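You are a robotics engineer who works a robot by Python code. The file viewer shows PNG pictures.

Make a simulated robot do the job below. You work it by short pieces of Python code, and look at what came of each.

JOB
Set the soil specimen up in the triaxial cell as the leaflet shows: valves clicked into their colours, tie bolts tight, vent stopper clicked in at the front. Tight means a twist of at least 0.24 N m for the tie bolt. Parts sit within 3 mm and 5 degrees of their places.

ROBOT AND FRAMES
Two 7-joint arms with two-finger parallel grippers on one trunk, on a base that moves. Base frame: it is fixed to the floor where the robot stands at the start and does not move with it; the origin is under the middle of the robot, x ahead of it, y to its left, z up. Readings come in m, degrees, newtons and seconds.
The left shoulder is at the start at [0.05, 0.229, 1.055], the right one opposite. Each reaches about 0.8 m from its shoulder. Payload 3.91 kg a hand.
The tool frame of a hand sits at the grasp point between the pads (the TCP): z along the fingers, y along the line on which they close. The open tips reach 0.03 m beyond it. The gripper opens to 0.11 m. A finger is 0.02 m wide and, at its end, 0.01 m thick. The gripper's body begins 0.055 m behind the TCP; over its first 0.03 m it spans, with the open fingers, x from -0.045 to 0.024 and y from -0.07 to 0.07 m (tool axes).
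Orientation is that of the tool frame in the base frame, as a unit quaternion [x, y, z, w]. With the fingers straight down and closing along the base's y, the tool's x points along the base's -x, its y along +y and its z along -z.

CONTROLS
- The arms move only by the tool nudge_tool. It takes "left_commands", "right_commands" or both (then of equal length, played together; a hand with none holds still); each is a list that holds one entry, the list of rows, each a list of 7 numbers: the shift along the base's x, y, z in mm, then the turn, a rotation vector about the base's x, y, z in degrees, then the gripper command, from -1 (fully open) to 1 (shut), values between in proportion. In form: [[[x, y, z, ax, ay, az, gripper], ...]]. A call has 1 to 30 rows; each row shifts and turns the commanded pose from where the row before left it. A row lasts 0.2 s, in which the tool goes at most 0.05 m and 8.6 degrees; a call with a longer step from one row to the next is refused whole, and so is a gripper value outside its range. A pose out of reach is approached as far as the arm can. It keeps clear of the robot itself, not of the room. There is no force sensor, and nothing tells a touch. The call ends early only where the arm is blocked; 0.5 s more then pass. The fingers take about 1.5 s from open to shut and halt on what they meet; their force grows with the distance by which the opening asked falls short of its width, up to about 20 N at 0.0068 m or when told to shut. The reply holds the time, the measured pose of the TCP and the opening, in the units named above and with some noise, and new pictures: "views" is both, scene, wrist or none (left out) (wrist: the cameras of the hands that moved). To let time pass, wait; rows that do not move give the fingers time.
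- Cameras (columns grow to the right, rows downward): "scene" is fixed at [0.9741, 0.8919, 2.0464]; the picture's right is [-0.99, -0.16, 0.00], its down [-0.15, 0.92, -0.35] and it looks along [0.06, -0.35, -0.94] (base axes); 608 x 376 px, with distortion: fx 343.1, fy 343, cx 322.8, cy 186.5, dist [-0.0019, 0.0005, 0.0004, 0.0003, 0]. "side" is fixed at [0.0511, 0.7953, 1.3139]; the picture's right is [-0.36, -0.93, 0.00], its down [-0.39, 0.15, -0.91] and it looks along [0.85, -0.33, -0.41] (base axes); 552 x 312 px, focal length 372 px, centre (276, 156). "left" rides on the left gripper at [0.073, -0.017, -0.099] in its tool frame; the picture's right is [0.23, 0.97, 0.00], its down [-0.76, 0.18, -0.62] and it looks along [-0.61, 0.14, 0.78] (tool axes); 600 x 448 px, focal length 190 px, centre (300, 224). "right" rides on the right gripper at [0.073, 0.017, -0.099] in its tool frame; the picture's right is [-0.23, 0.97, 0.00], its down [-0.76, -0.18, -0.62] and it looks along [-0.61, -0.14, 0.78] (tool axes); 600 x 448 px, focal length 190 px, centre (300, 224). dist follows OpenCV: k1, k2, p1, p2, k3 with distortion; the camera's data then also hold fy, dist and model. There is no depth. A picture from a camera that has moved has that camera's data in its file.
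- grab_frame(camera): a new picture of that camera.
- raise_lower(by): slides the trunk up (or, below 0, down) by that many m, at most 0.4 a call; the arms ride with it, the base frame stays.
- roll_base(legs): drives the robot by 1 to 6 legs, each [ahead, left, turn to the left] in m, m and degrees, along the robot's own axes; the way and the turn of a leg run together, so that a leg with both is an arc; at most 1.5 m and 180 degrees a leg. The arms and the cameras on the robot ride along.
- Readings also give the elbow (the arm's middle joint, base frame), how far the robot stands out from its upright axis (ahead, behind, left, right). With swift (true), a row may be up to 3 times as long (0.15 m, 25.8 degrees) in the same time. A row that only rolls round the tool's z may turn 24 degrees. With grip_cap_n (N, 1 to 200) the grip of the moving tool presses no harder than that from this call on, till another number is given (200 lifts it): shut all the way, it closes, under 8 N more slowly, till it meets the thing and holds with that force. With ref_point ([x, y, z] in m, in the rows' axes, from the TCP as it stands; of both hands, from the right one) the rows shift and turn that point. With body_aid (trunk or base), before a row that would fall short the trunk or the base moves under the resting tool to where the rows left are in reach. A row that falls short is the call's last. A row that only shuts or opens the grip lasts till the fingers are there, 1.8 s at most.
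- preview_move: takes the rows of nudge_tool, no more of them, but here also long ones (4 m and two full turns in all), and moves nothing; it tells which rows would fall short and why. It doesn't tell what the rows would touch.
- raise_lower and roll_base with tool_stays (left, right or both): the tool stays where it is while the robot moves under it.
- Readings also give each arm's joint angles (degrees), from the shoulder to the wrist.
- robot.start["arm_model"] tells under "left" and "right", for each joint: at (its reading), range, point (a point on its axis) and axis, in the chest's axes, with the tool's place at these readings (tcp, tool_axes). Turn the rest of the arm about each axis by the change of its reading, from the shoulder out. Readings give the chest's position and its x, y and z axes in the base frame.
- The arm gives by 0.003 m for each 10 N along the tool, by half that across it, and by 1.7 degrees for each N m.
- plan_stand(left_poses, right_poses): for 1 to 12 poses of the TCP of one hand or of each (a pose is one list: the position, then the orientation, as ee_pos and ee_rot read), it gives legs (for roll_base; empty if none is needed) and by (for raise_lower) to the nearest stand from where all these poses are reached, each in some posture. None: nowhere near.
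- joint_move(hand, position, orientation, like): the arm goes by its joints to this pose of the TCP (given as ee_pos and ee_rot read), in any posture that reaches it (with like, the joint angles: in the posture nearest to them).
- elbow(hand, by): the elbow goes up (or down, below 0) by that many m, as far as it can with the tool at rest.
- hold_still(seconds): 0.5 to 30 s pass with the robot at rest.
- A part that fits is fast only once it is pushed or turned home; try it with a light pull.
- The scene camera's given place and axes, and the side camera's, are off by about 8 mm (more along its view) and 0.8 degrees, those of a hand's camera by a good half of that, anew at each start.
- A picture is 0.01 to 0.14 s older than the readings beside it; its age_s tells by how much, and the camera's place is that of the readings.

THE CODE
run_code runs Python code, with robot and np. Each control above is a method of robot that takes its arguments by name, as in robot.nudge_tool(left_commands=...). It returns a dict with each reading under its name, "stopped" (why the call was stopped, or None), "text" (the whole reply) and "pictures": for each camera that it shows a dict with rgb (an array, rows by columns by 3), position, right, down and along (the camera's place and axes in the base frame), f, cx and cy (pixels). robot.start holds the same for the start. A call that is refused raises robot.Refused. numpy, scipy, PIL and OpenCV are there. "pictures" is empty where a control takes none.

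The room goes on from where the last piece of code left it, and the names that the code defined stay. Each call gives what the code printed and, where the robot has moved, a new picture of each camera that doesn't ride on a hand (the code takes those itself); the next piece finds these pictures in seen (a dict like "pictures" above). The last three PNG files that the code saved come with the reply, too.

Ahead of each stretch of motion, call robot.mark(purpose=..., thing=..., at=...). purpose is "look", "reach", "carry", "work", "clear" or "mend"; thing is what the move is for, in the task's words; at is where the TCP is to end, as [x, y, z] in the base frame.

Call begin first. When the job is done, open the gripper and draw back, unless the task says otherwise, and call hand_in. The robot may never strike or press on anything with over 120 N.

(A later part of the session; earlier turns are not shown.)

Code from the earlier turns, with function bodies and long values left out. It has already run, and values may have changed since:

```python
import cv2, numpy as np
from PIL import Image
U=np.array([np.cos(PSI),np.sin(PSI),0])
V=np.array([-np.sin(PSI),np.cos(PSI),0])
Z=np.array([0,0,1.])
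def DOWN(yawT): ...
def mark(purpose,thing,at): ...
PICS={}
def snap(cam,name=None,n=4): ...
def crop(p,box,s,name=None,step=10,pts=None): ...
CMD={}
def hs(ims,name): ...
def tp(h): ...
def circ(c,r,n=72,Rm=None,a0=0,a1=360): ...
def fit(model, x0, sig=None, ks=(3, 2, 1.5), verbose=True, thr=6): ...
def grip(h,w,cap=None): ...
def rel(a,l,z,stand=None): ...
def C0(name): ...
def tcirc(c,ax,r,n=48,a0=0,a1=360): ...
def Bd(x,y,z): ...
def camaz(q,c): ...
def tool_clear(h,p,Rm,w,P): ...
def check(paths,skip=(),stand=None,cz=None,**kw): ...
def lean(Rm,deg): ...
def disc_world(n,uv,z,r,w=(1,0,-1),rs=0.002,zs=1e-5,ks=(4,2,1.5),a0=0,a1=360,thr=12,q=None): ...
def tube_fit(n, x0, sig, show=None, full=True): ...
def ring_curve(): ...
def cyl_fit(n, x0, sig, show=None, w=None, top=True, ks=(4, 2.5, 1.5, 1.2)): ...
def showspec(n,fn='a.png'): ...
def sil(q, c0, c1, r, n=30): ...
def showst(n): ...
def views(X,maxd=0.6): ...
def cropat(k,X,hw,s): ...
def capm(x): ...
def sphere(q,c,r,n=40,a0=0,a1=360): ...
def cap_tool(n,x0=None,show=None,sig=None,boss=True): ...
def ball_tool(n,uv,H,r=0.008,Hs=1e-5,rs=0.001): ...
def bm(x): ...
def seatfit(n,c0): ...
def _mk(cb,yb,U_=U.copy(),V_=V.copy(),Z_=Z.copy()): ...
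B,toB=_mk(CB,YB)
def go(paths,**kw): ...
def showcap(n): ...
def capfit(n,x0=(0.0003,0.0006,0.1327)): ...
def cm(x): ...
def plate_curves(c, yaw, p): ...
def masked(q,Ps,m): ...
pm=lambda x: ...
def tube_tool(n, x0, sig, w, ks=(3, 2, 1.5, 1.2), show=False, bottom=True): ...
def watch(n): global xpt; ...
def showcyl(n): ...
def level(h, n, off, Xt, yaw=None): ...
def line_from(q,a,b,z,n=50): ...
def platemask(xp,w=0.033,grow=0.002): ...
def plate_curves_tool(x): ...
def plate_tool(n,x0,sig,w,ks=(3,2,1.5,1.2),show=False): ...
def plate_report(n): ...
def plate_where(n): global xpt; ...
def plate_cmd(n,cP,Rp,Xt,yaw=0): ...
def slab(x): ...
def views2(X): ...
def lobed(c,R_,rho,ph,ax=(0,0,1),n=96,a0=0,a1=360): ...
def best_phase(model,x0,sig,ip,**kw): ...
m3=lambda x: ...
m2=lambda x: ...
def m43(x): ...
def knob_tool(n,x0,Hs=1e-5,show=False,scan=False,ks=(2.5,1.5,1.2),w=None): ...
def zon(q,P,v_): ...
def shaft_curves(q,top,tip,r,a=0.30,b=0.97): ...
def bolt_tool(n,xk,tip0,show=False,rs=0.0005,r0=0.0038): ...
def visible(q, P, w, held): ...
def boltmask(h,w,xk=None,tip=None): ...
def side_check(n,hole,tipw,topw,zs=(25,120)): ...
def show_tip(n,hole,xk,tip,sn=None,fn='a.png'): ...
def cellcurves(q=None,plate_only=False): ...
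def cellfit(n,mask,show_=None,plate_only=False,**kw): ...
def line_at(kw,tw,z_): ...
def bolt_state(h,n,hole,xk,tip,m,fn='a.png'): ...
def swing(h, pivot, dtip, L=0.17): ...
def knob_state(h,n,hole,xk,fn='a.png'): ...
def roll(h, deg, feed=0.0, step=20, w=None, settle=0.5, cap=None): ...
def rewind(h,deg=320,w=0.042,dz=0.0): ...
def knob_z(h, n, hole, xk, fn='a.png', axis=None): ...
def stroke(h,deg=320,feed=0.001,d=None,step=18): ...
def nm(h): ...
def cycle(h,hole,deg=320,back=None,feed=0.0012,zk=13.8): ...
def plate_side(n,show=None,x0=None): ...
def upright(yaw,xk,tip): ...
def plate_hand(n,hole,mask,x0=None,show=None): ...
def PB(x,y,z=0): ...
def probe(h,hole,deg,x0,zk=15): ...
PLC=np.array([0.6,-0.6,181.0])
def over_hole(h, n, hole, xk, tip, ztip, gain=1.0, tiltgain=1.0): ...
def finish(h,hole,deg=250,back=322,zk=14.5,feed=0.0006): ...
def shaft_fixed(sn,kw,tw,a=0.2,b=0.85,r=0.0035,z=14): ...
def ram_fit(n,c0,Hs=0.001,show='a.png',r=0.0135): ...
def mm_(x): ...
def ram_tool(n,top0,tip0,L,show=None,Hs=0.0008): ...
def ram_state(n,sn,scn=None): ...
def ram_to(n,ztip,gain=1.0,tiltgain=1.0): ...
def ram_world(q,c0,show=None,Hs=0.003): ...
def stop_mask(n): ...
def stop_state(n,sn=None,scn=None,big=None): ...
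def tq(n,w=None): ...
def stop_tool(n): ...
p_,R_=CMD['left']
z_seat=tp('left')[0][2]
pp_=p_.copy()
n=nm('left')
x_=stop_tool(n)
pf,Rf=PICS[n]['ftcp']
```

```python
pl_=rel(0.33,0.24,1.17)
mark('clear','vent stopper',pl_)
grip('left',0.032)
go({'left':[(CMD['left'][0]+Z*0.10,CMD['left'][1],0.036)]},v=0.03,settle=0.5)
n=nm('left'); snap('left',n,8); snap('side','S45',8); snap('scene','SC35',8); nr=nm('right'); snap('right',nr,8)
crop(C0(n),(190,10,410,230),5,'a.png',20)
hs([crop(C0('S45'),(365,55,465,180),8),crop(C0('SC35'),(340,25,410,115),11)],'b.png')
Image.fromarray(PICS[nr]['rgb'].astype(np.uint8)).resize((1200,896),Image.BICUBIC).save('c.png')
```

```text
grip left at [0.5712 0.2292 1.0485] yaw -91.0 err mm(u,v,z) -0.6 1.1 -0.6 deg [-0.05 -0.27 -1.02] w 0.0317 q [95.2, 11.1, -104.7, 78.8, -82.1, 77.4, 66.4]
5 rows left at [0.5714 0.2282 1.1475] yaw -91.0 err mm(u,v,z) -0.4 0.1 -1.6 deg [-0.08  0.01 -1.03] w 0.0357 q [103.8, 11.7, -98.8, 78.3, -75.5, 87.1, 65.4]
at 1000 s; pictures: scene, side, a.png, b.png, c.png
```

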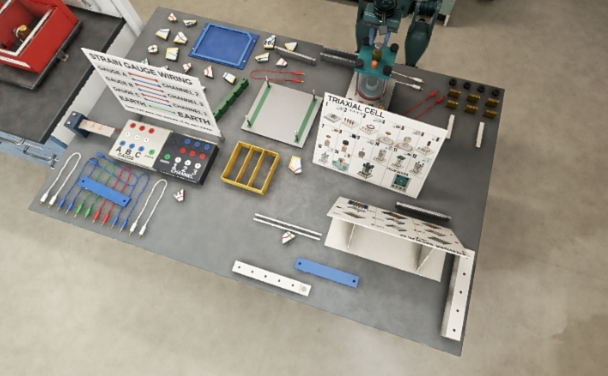

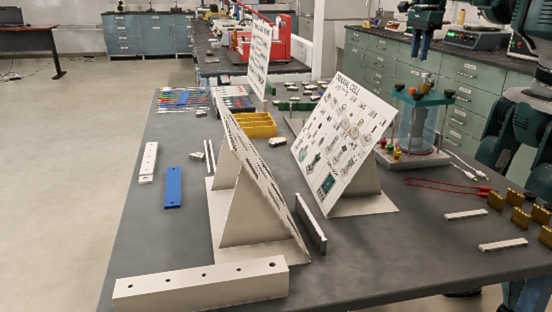

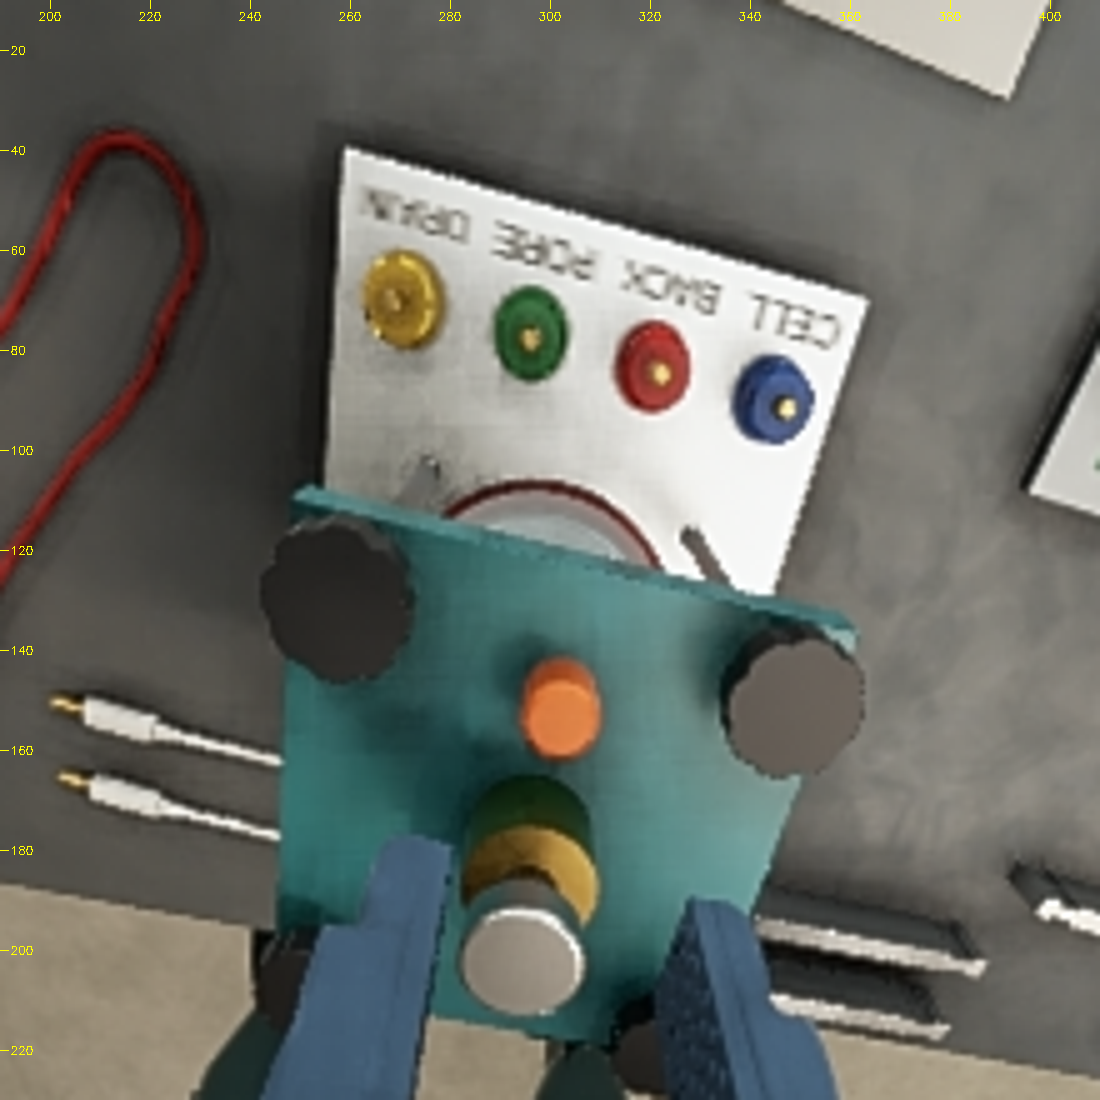

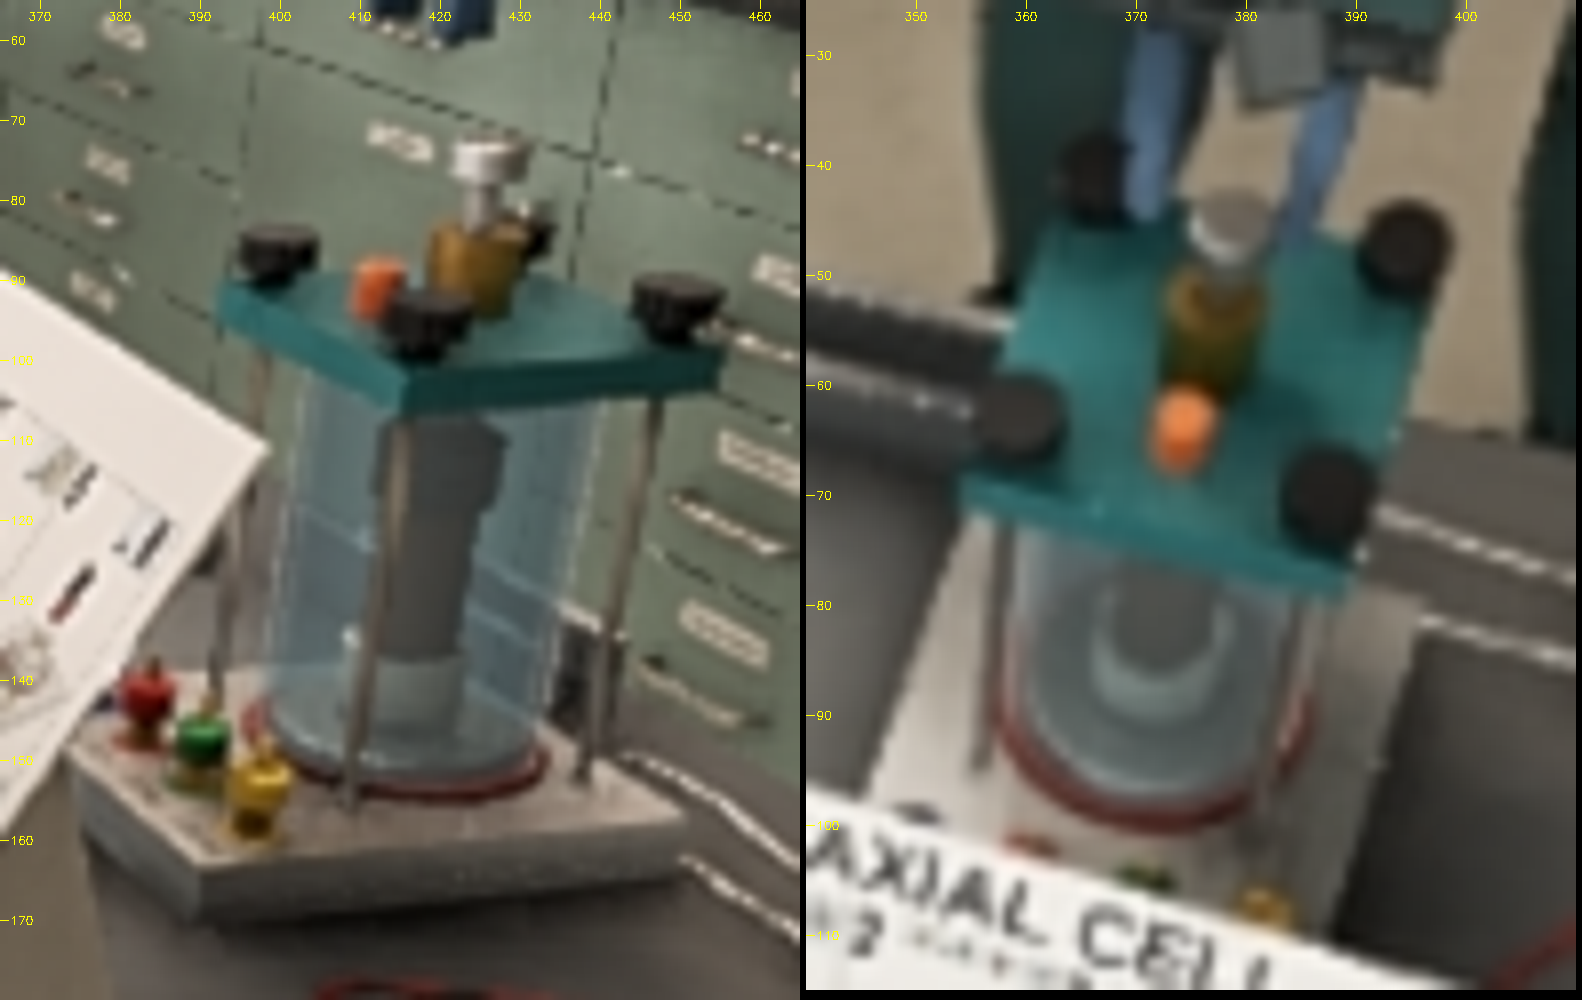

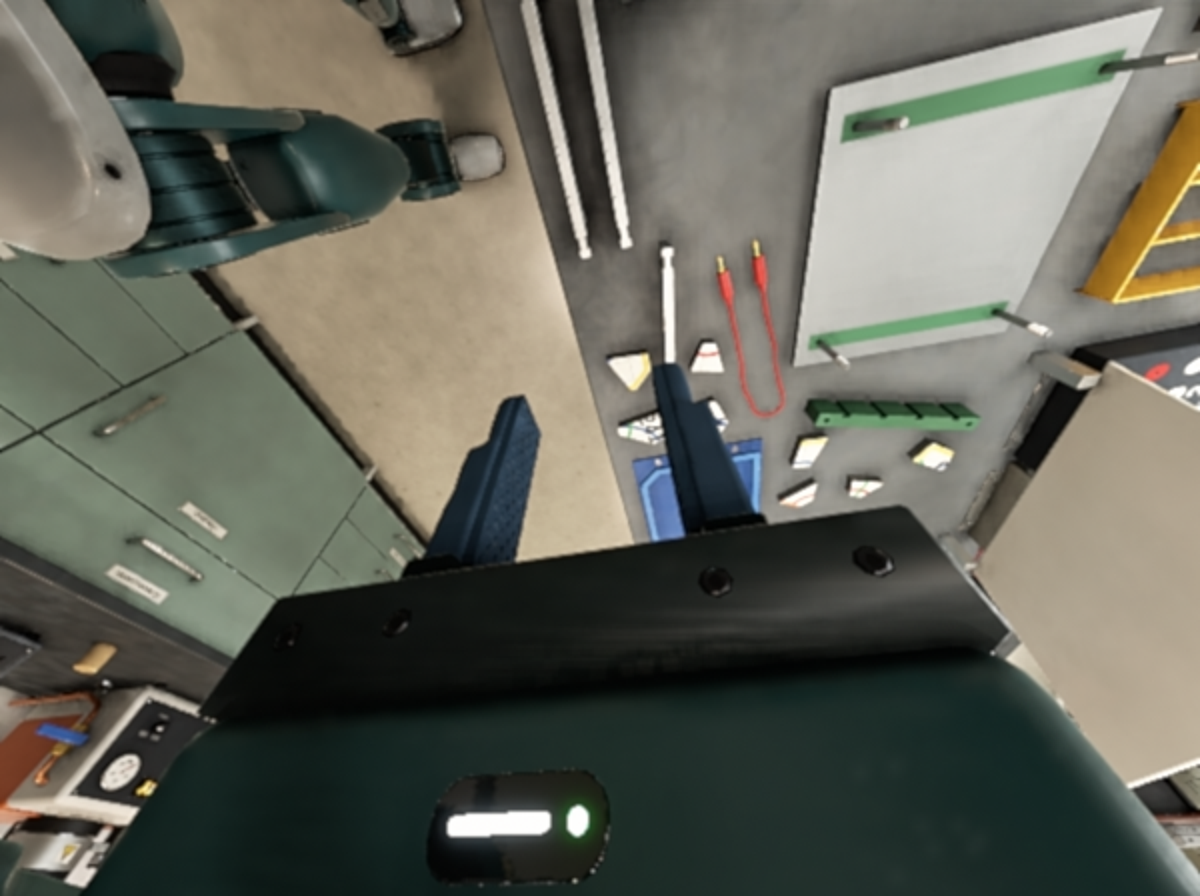

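```python
go({'left':[(pl_,DOWN(235),0.07)],'right':[(CMD['right'][0],CMD['right'][1],0.07)]},settle=0.5)
snap('side','S46',8); snap('scene','SC36',8); plate_side('S46')
qd=C0('S46'); c0_=PB(0,0,67.5)
def mm_(x):
    c=c0_+(U*0.58+V*0.82)*x[0]+Z*x[1]; az=camaz(qd,c)
    return [(qd,circ(c,0.0135,30,a0=az+120,a1=az+240)),(qd,circ(c-Z*0.014,0.0135,30,a0=az-65,a1=az+65))]+[(qd,P) for P in sil(qd,c-Z*0.003,c-Z*0.011,0.0138,8)]
x_=fit(mm_,[0,0],[.003,.004],ks=(2.5,1.5,1.2),thr=3); print('ram across %.1f, top z %.1f'%(x_[0]*1e3,toB(c0_)[2]+x_[1]*1e3))
s0=robot.start['pictures']['scene']['rgb'].astype(np.uint8); s1=PICS['SC36']['rgb'].astype(np.uint8)
Image.fromarray(np.vstack([s0,s1])).resize((1216,1504),Image.BICUBIC).save('a.png')
d=np.abs(cv2.GaussianBlur(s0.astype(float),(0,0),0.8)-cv2.GaussianBlur(s1.astype(float),(0,0),0.8)).max(2)
Image.fromarray(np.clip(d*3,0,255).astype(np.uint8)).resize((1216,752),Image.BICUBIC).save('b.png')
crop(C0('S46'),(285,65,400,200),9,'c.png',20)
```

```text
9 rows left at [0.339  0.0695 1.1679] yaw -126.1 err mm(u,v,z) 2.3 1.2 -2.1 deg [-0.26  0.22 -1.07] w 0.07 q [110.8, 65.1, -95.7, 130.5, -74.7, 94.6, 30.7]
9 rows right at [0.8194 0.0597 1.1703] yaw 0.6 err mm(u,v,z) 2.8 1.5 0.3 deg [ 0.13 -0.04  1.79] w 0.07 q [99.8, 66.1, -82.9, 130.9, -76.5, 99.4, -25.8]
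S46 plate shift [0.62 0.19 0.15] tilt about u,v [ 0.17 -0.03]
fit n [12, 29, 8, 8] rms 0.67 sd [0.28 0.19]
ram across 0.1, top z 248.8
at 1003 s; pictures: scene, side, a.png, b.png, c.png
```

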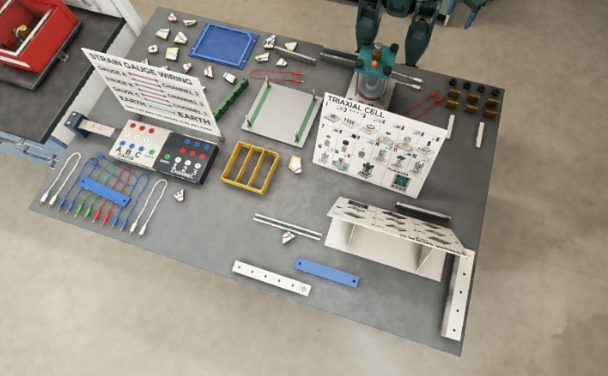

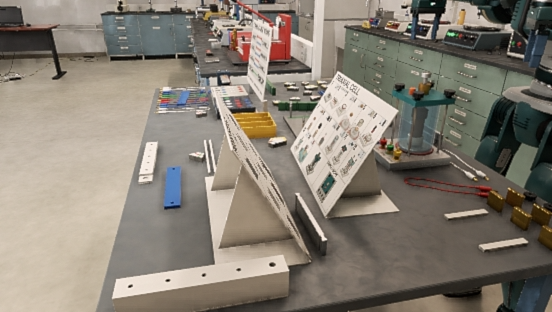

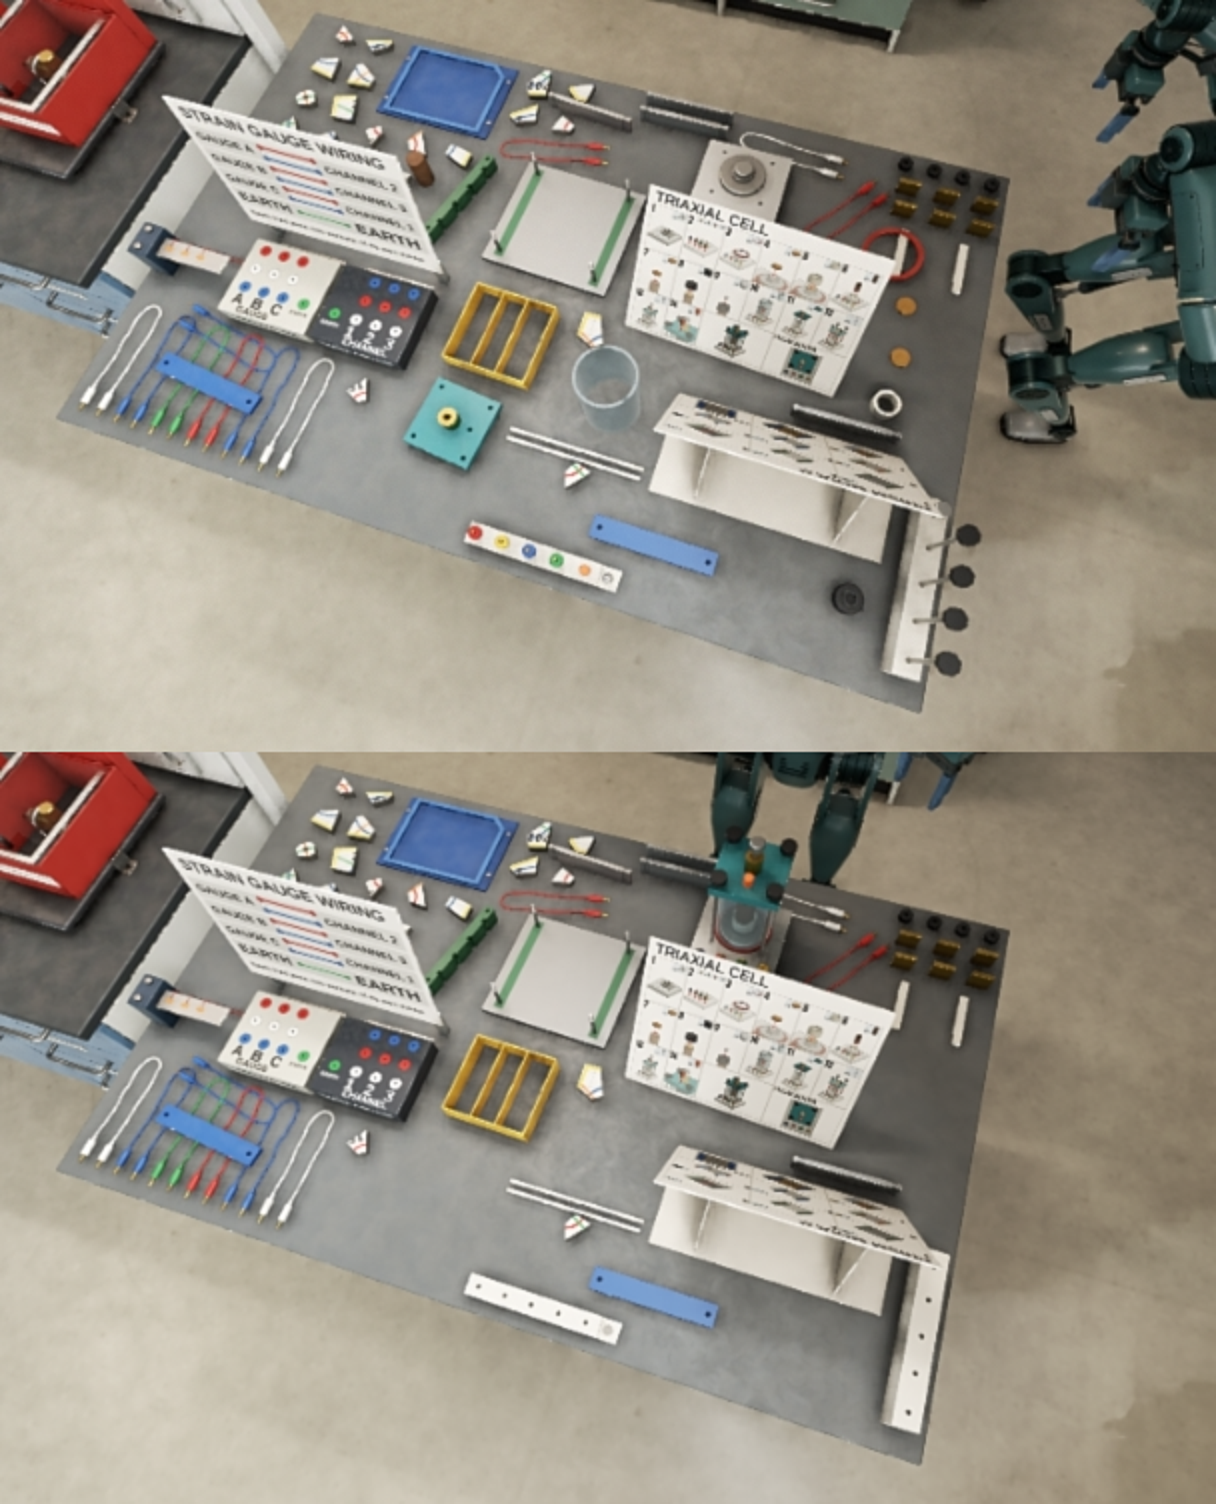

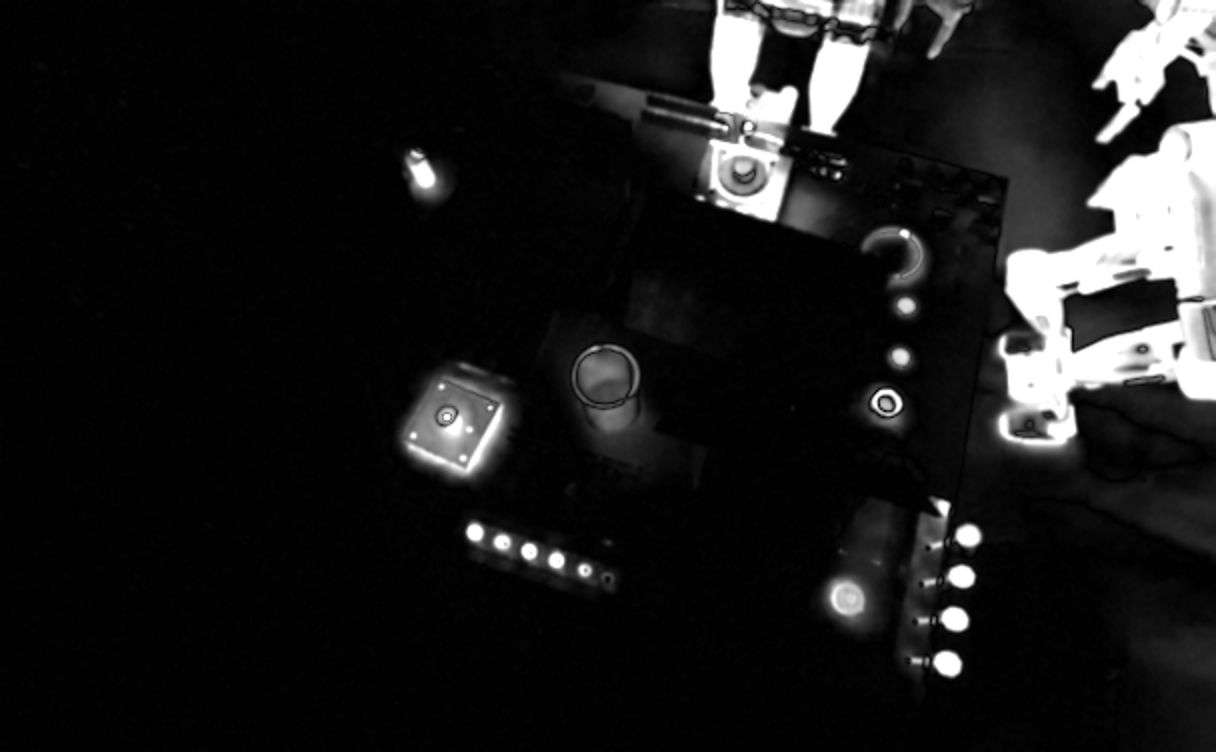

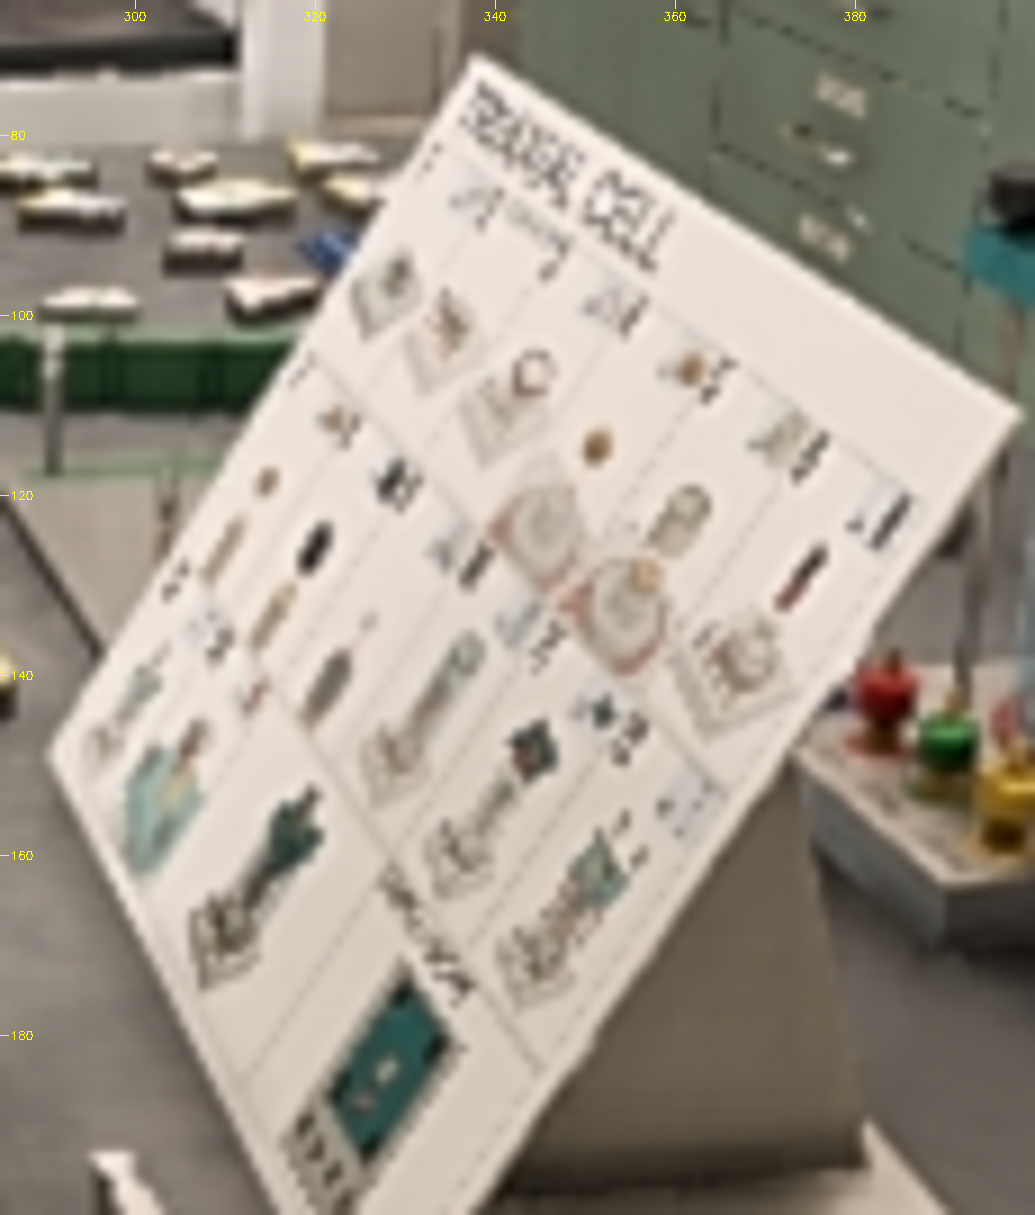

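Request:
hand_in()

```text
Handed in.
```

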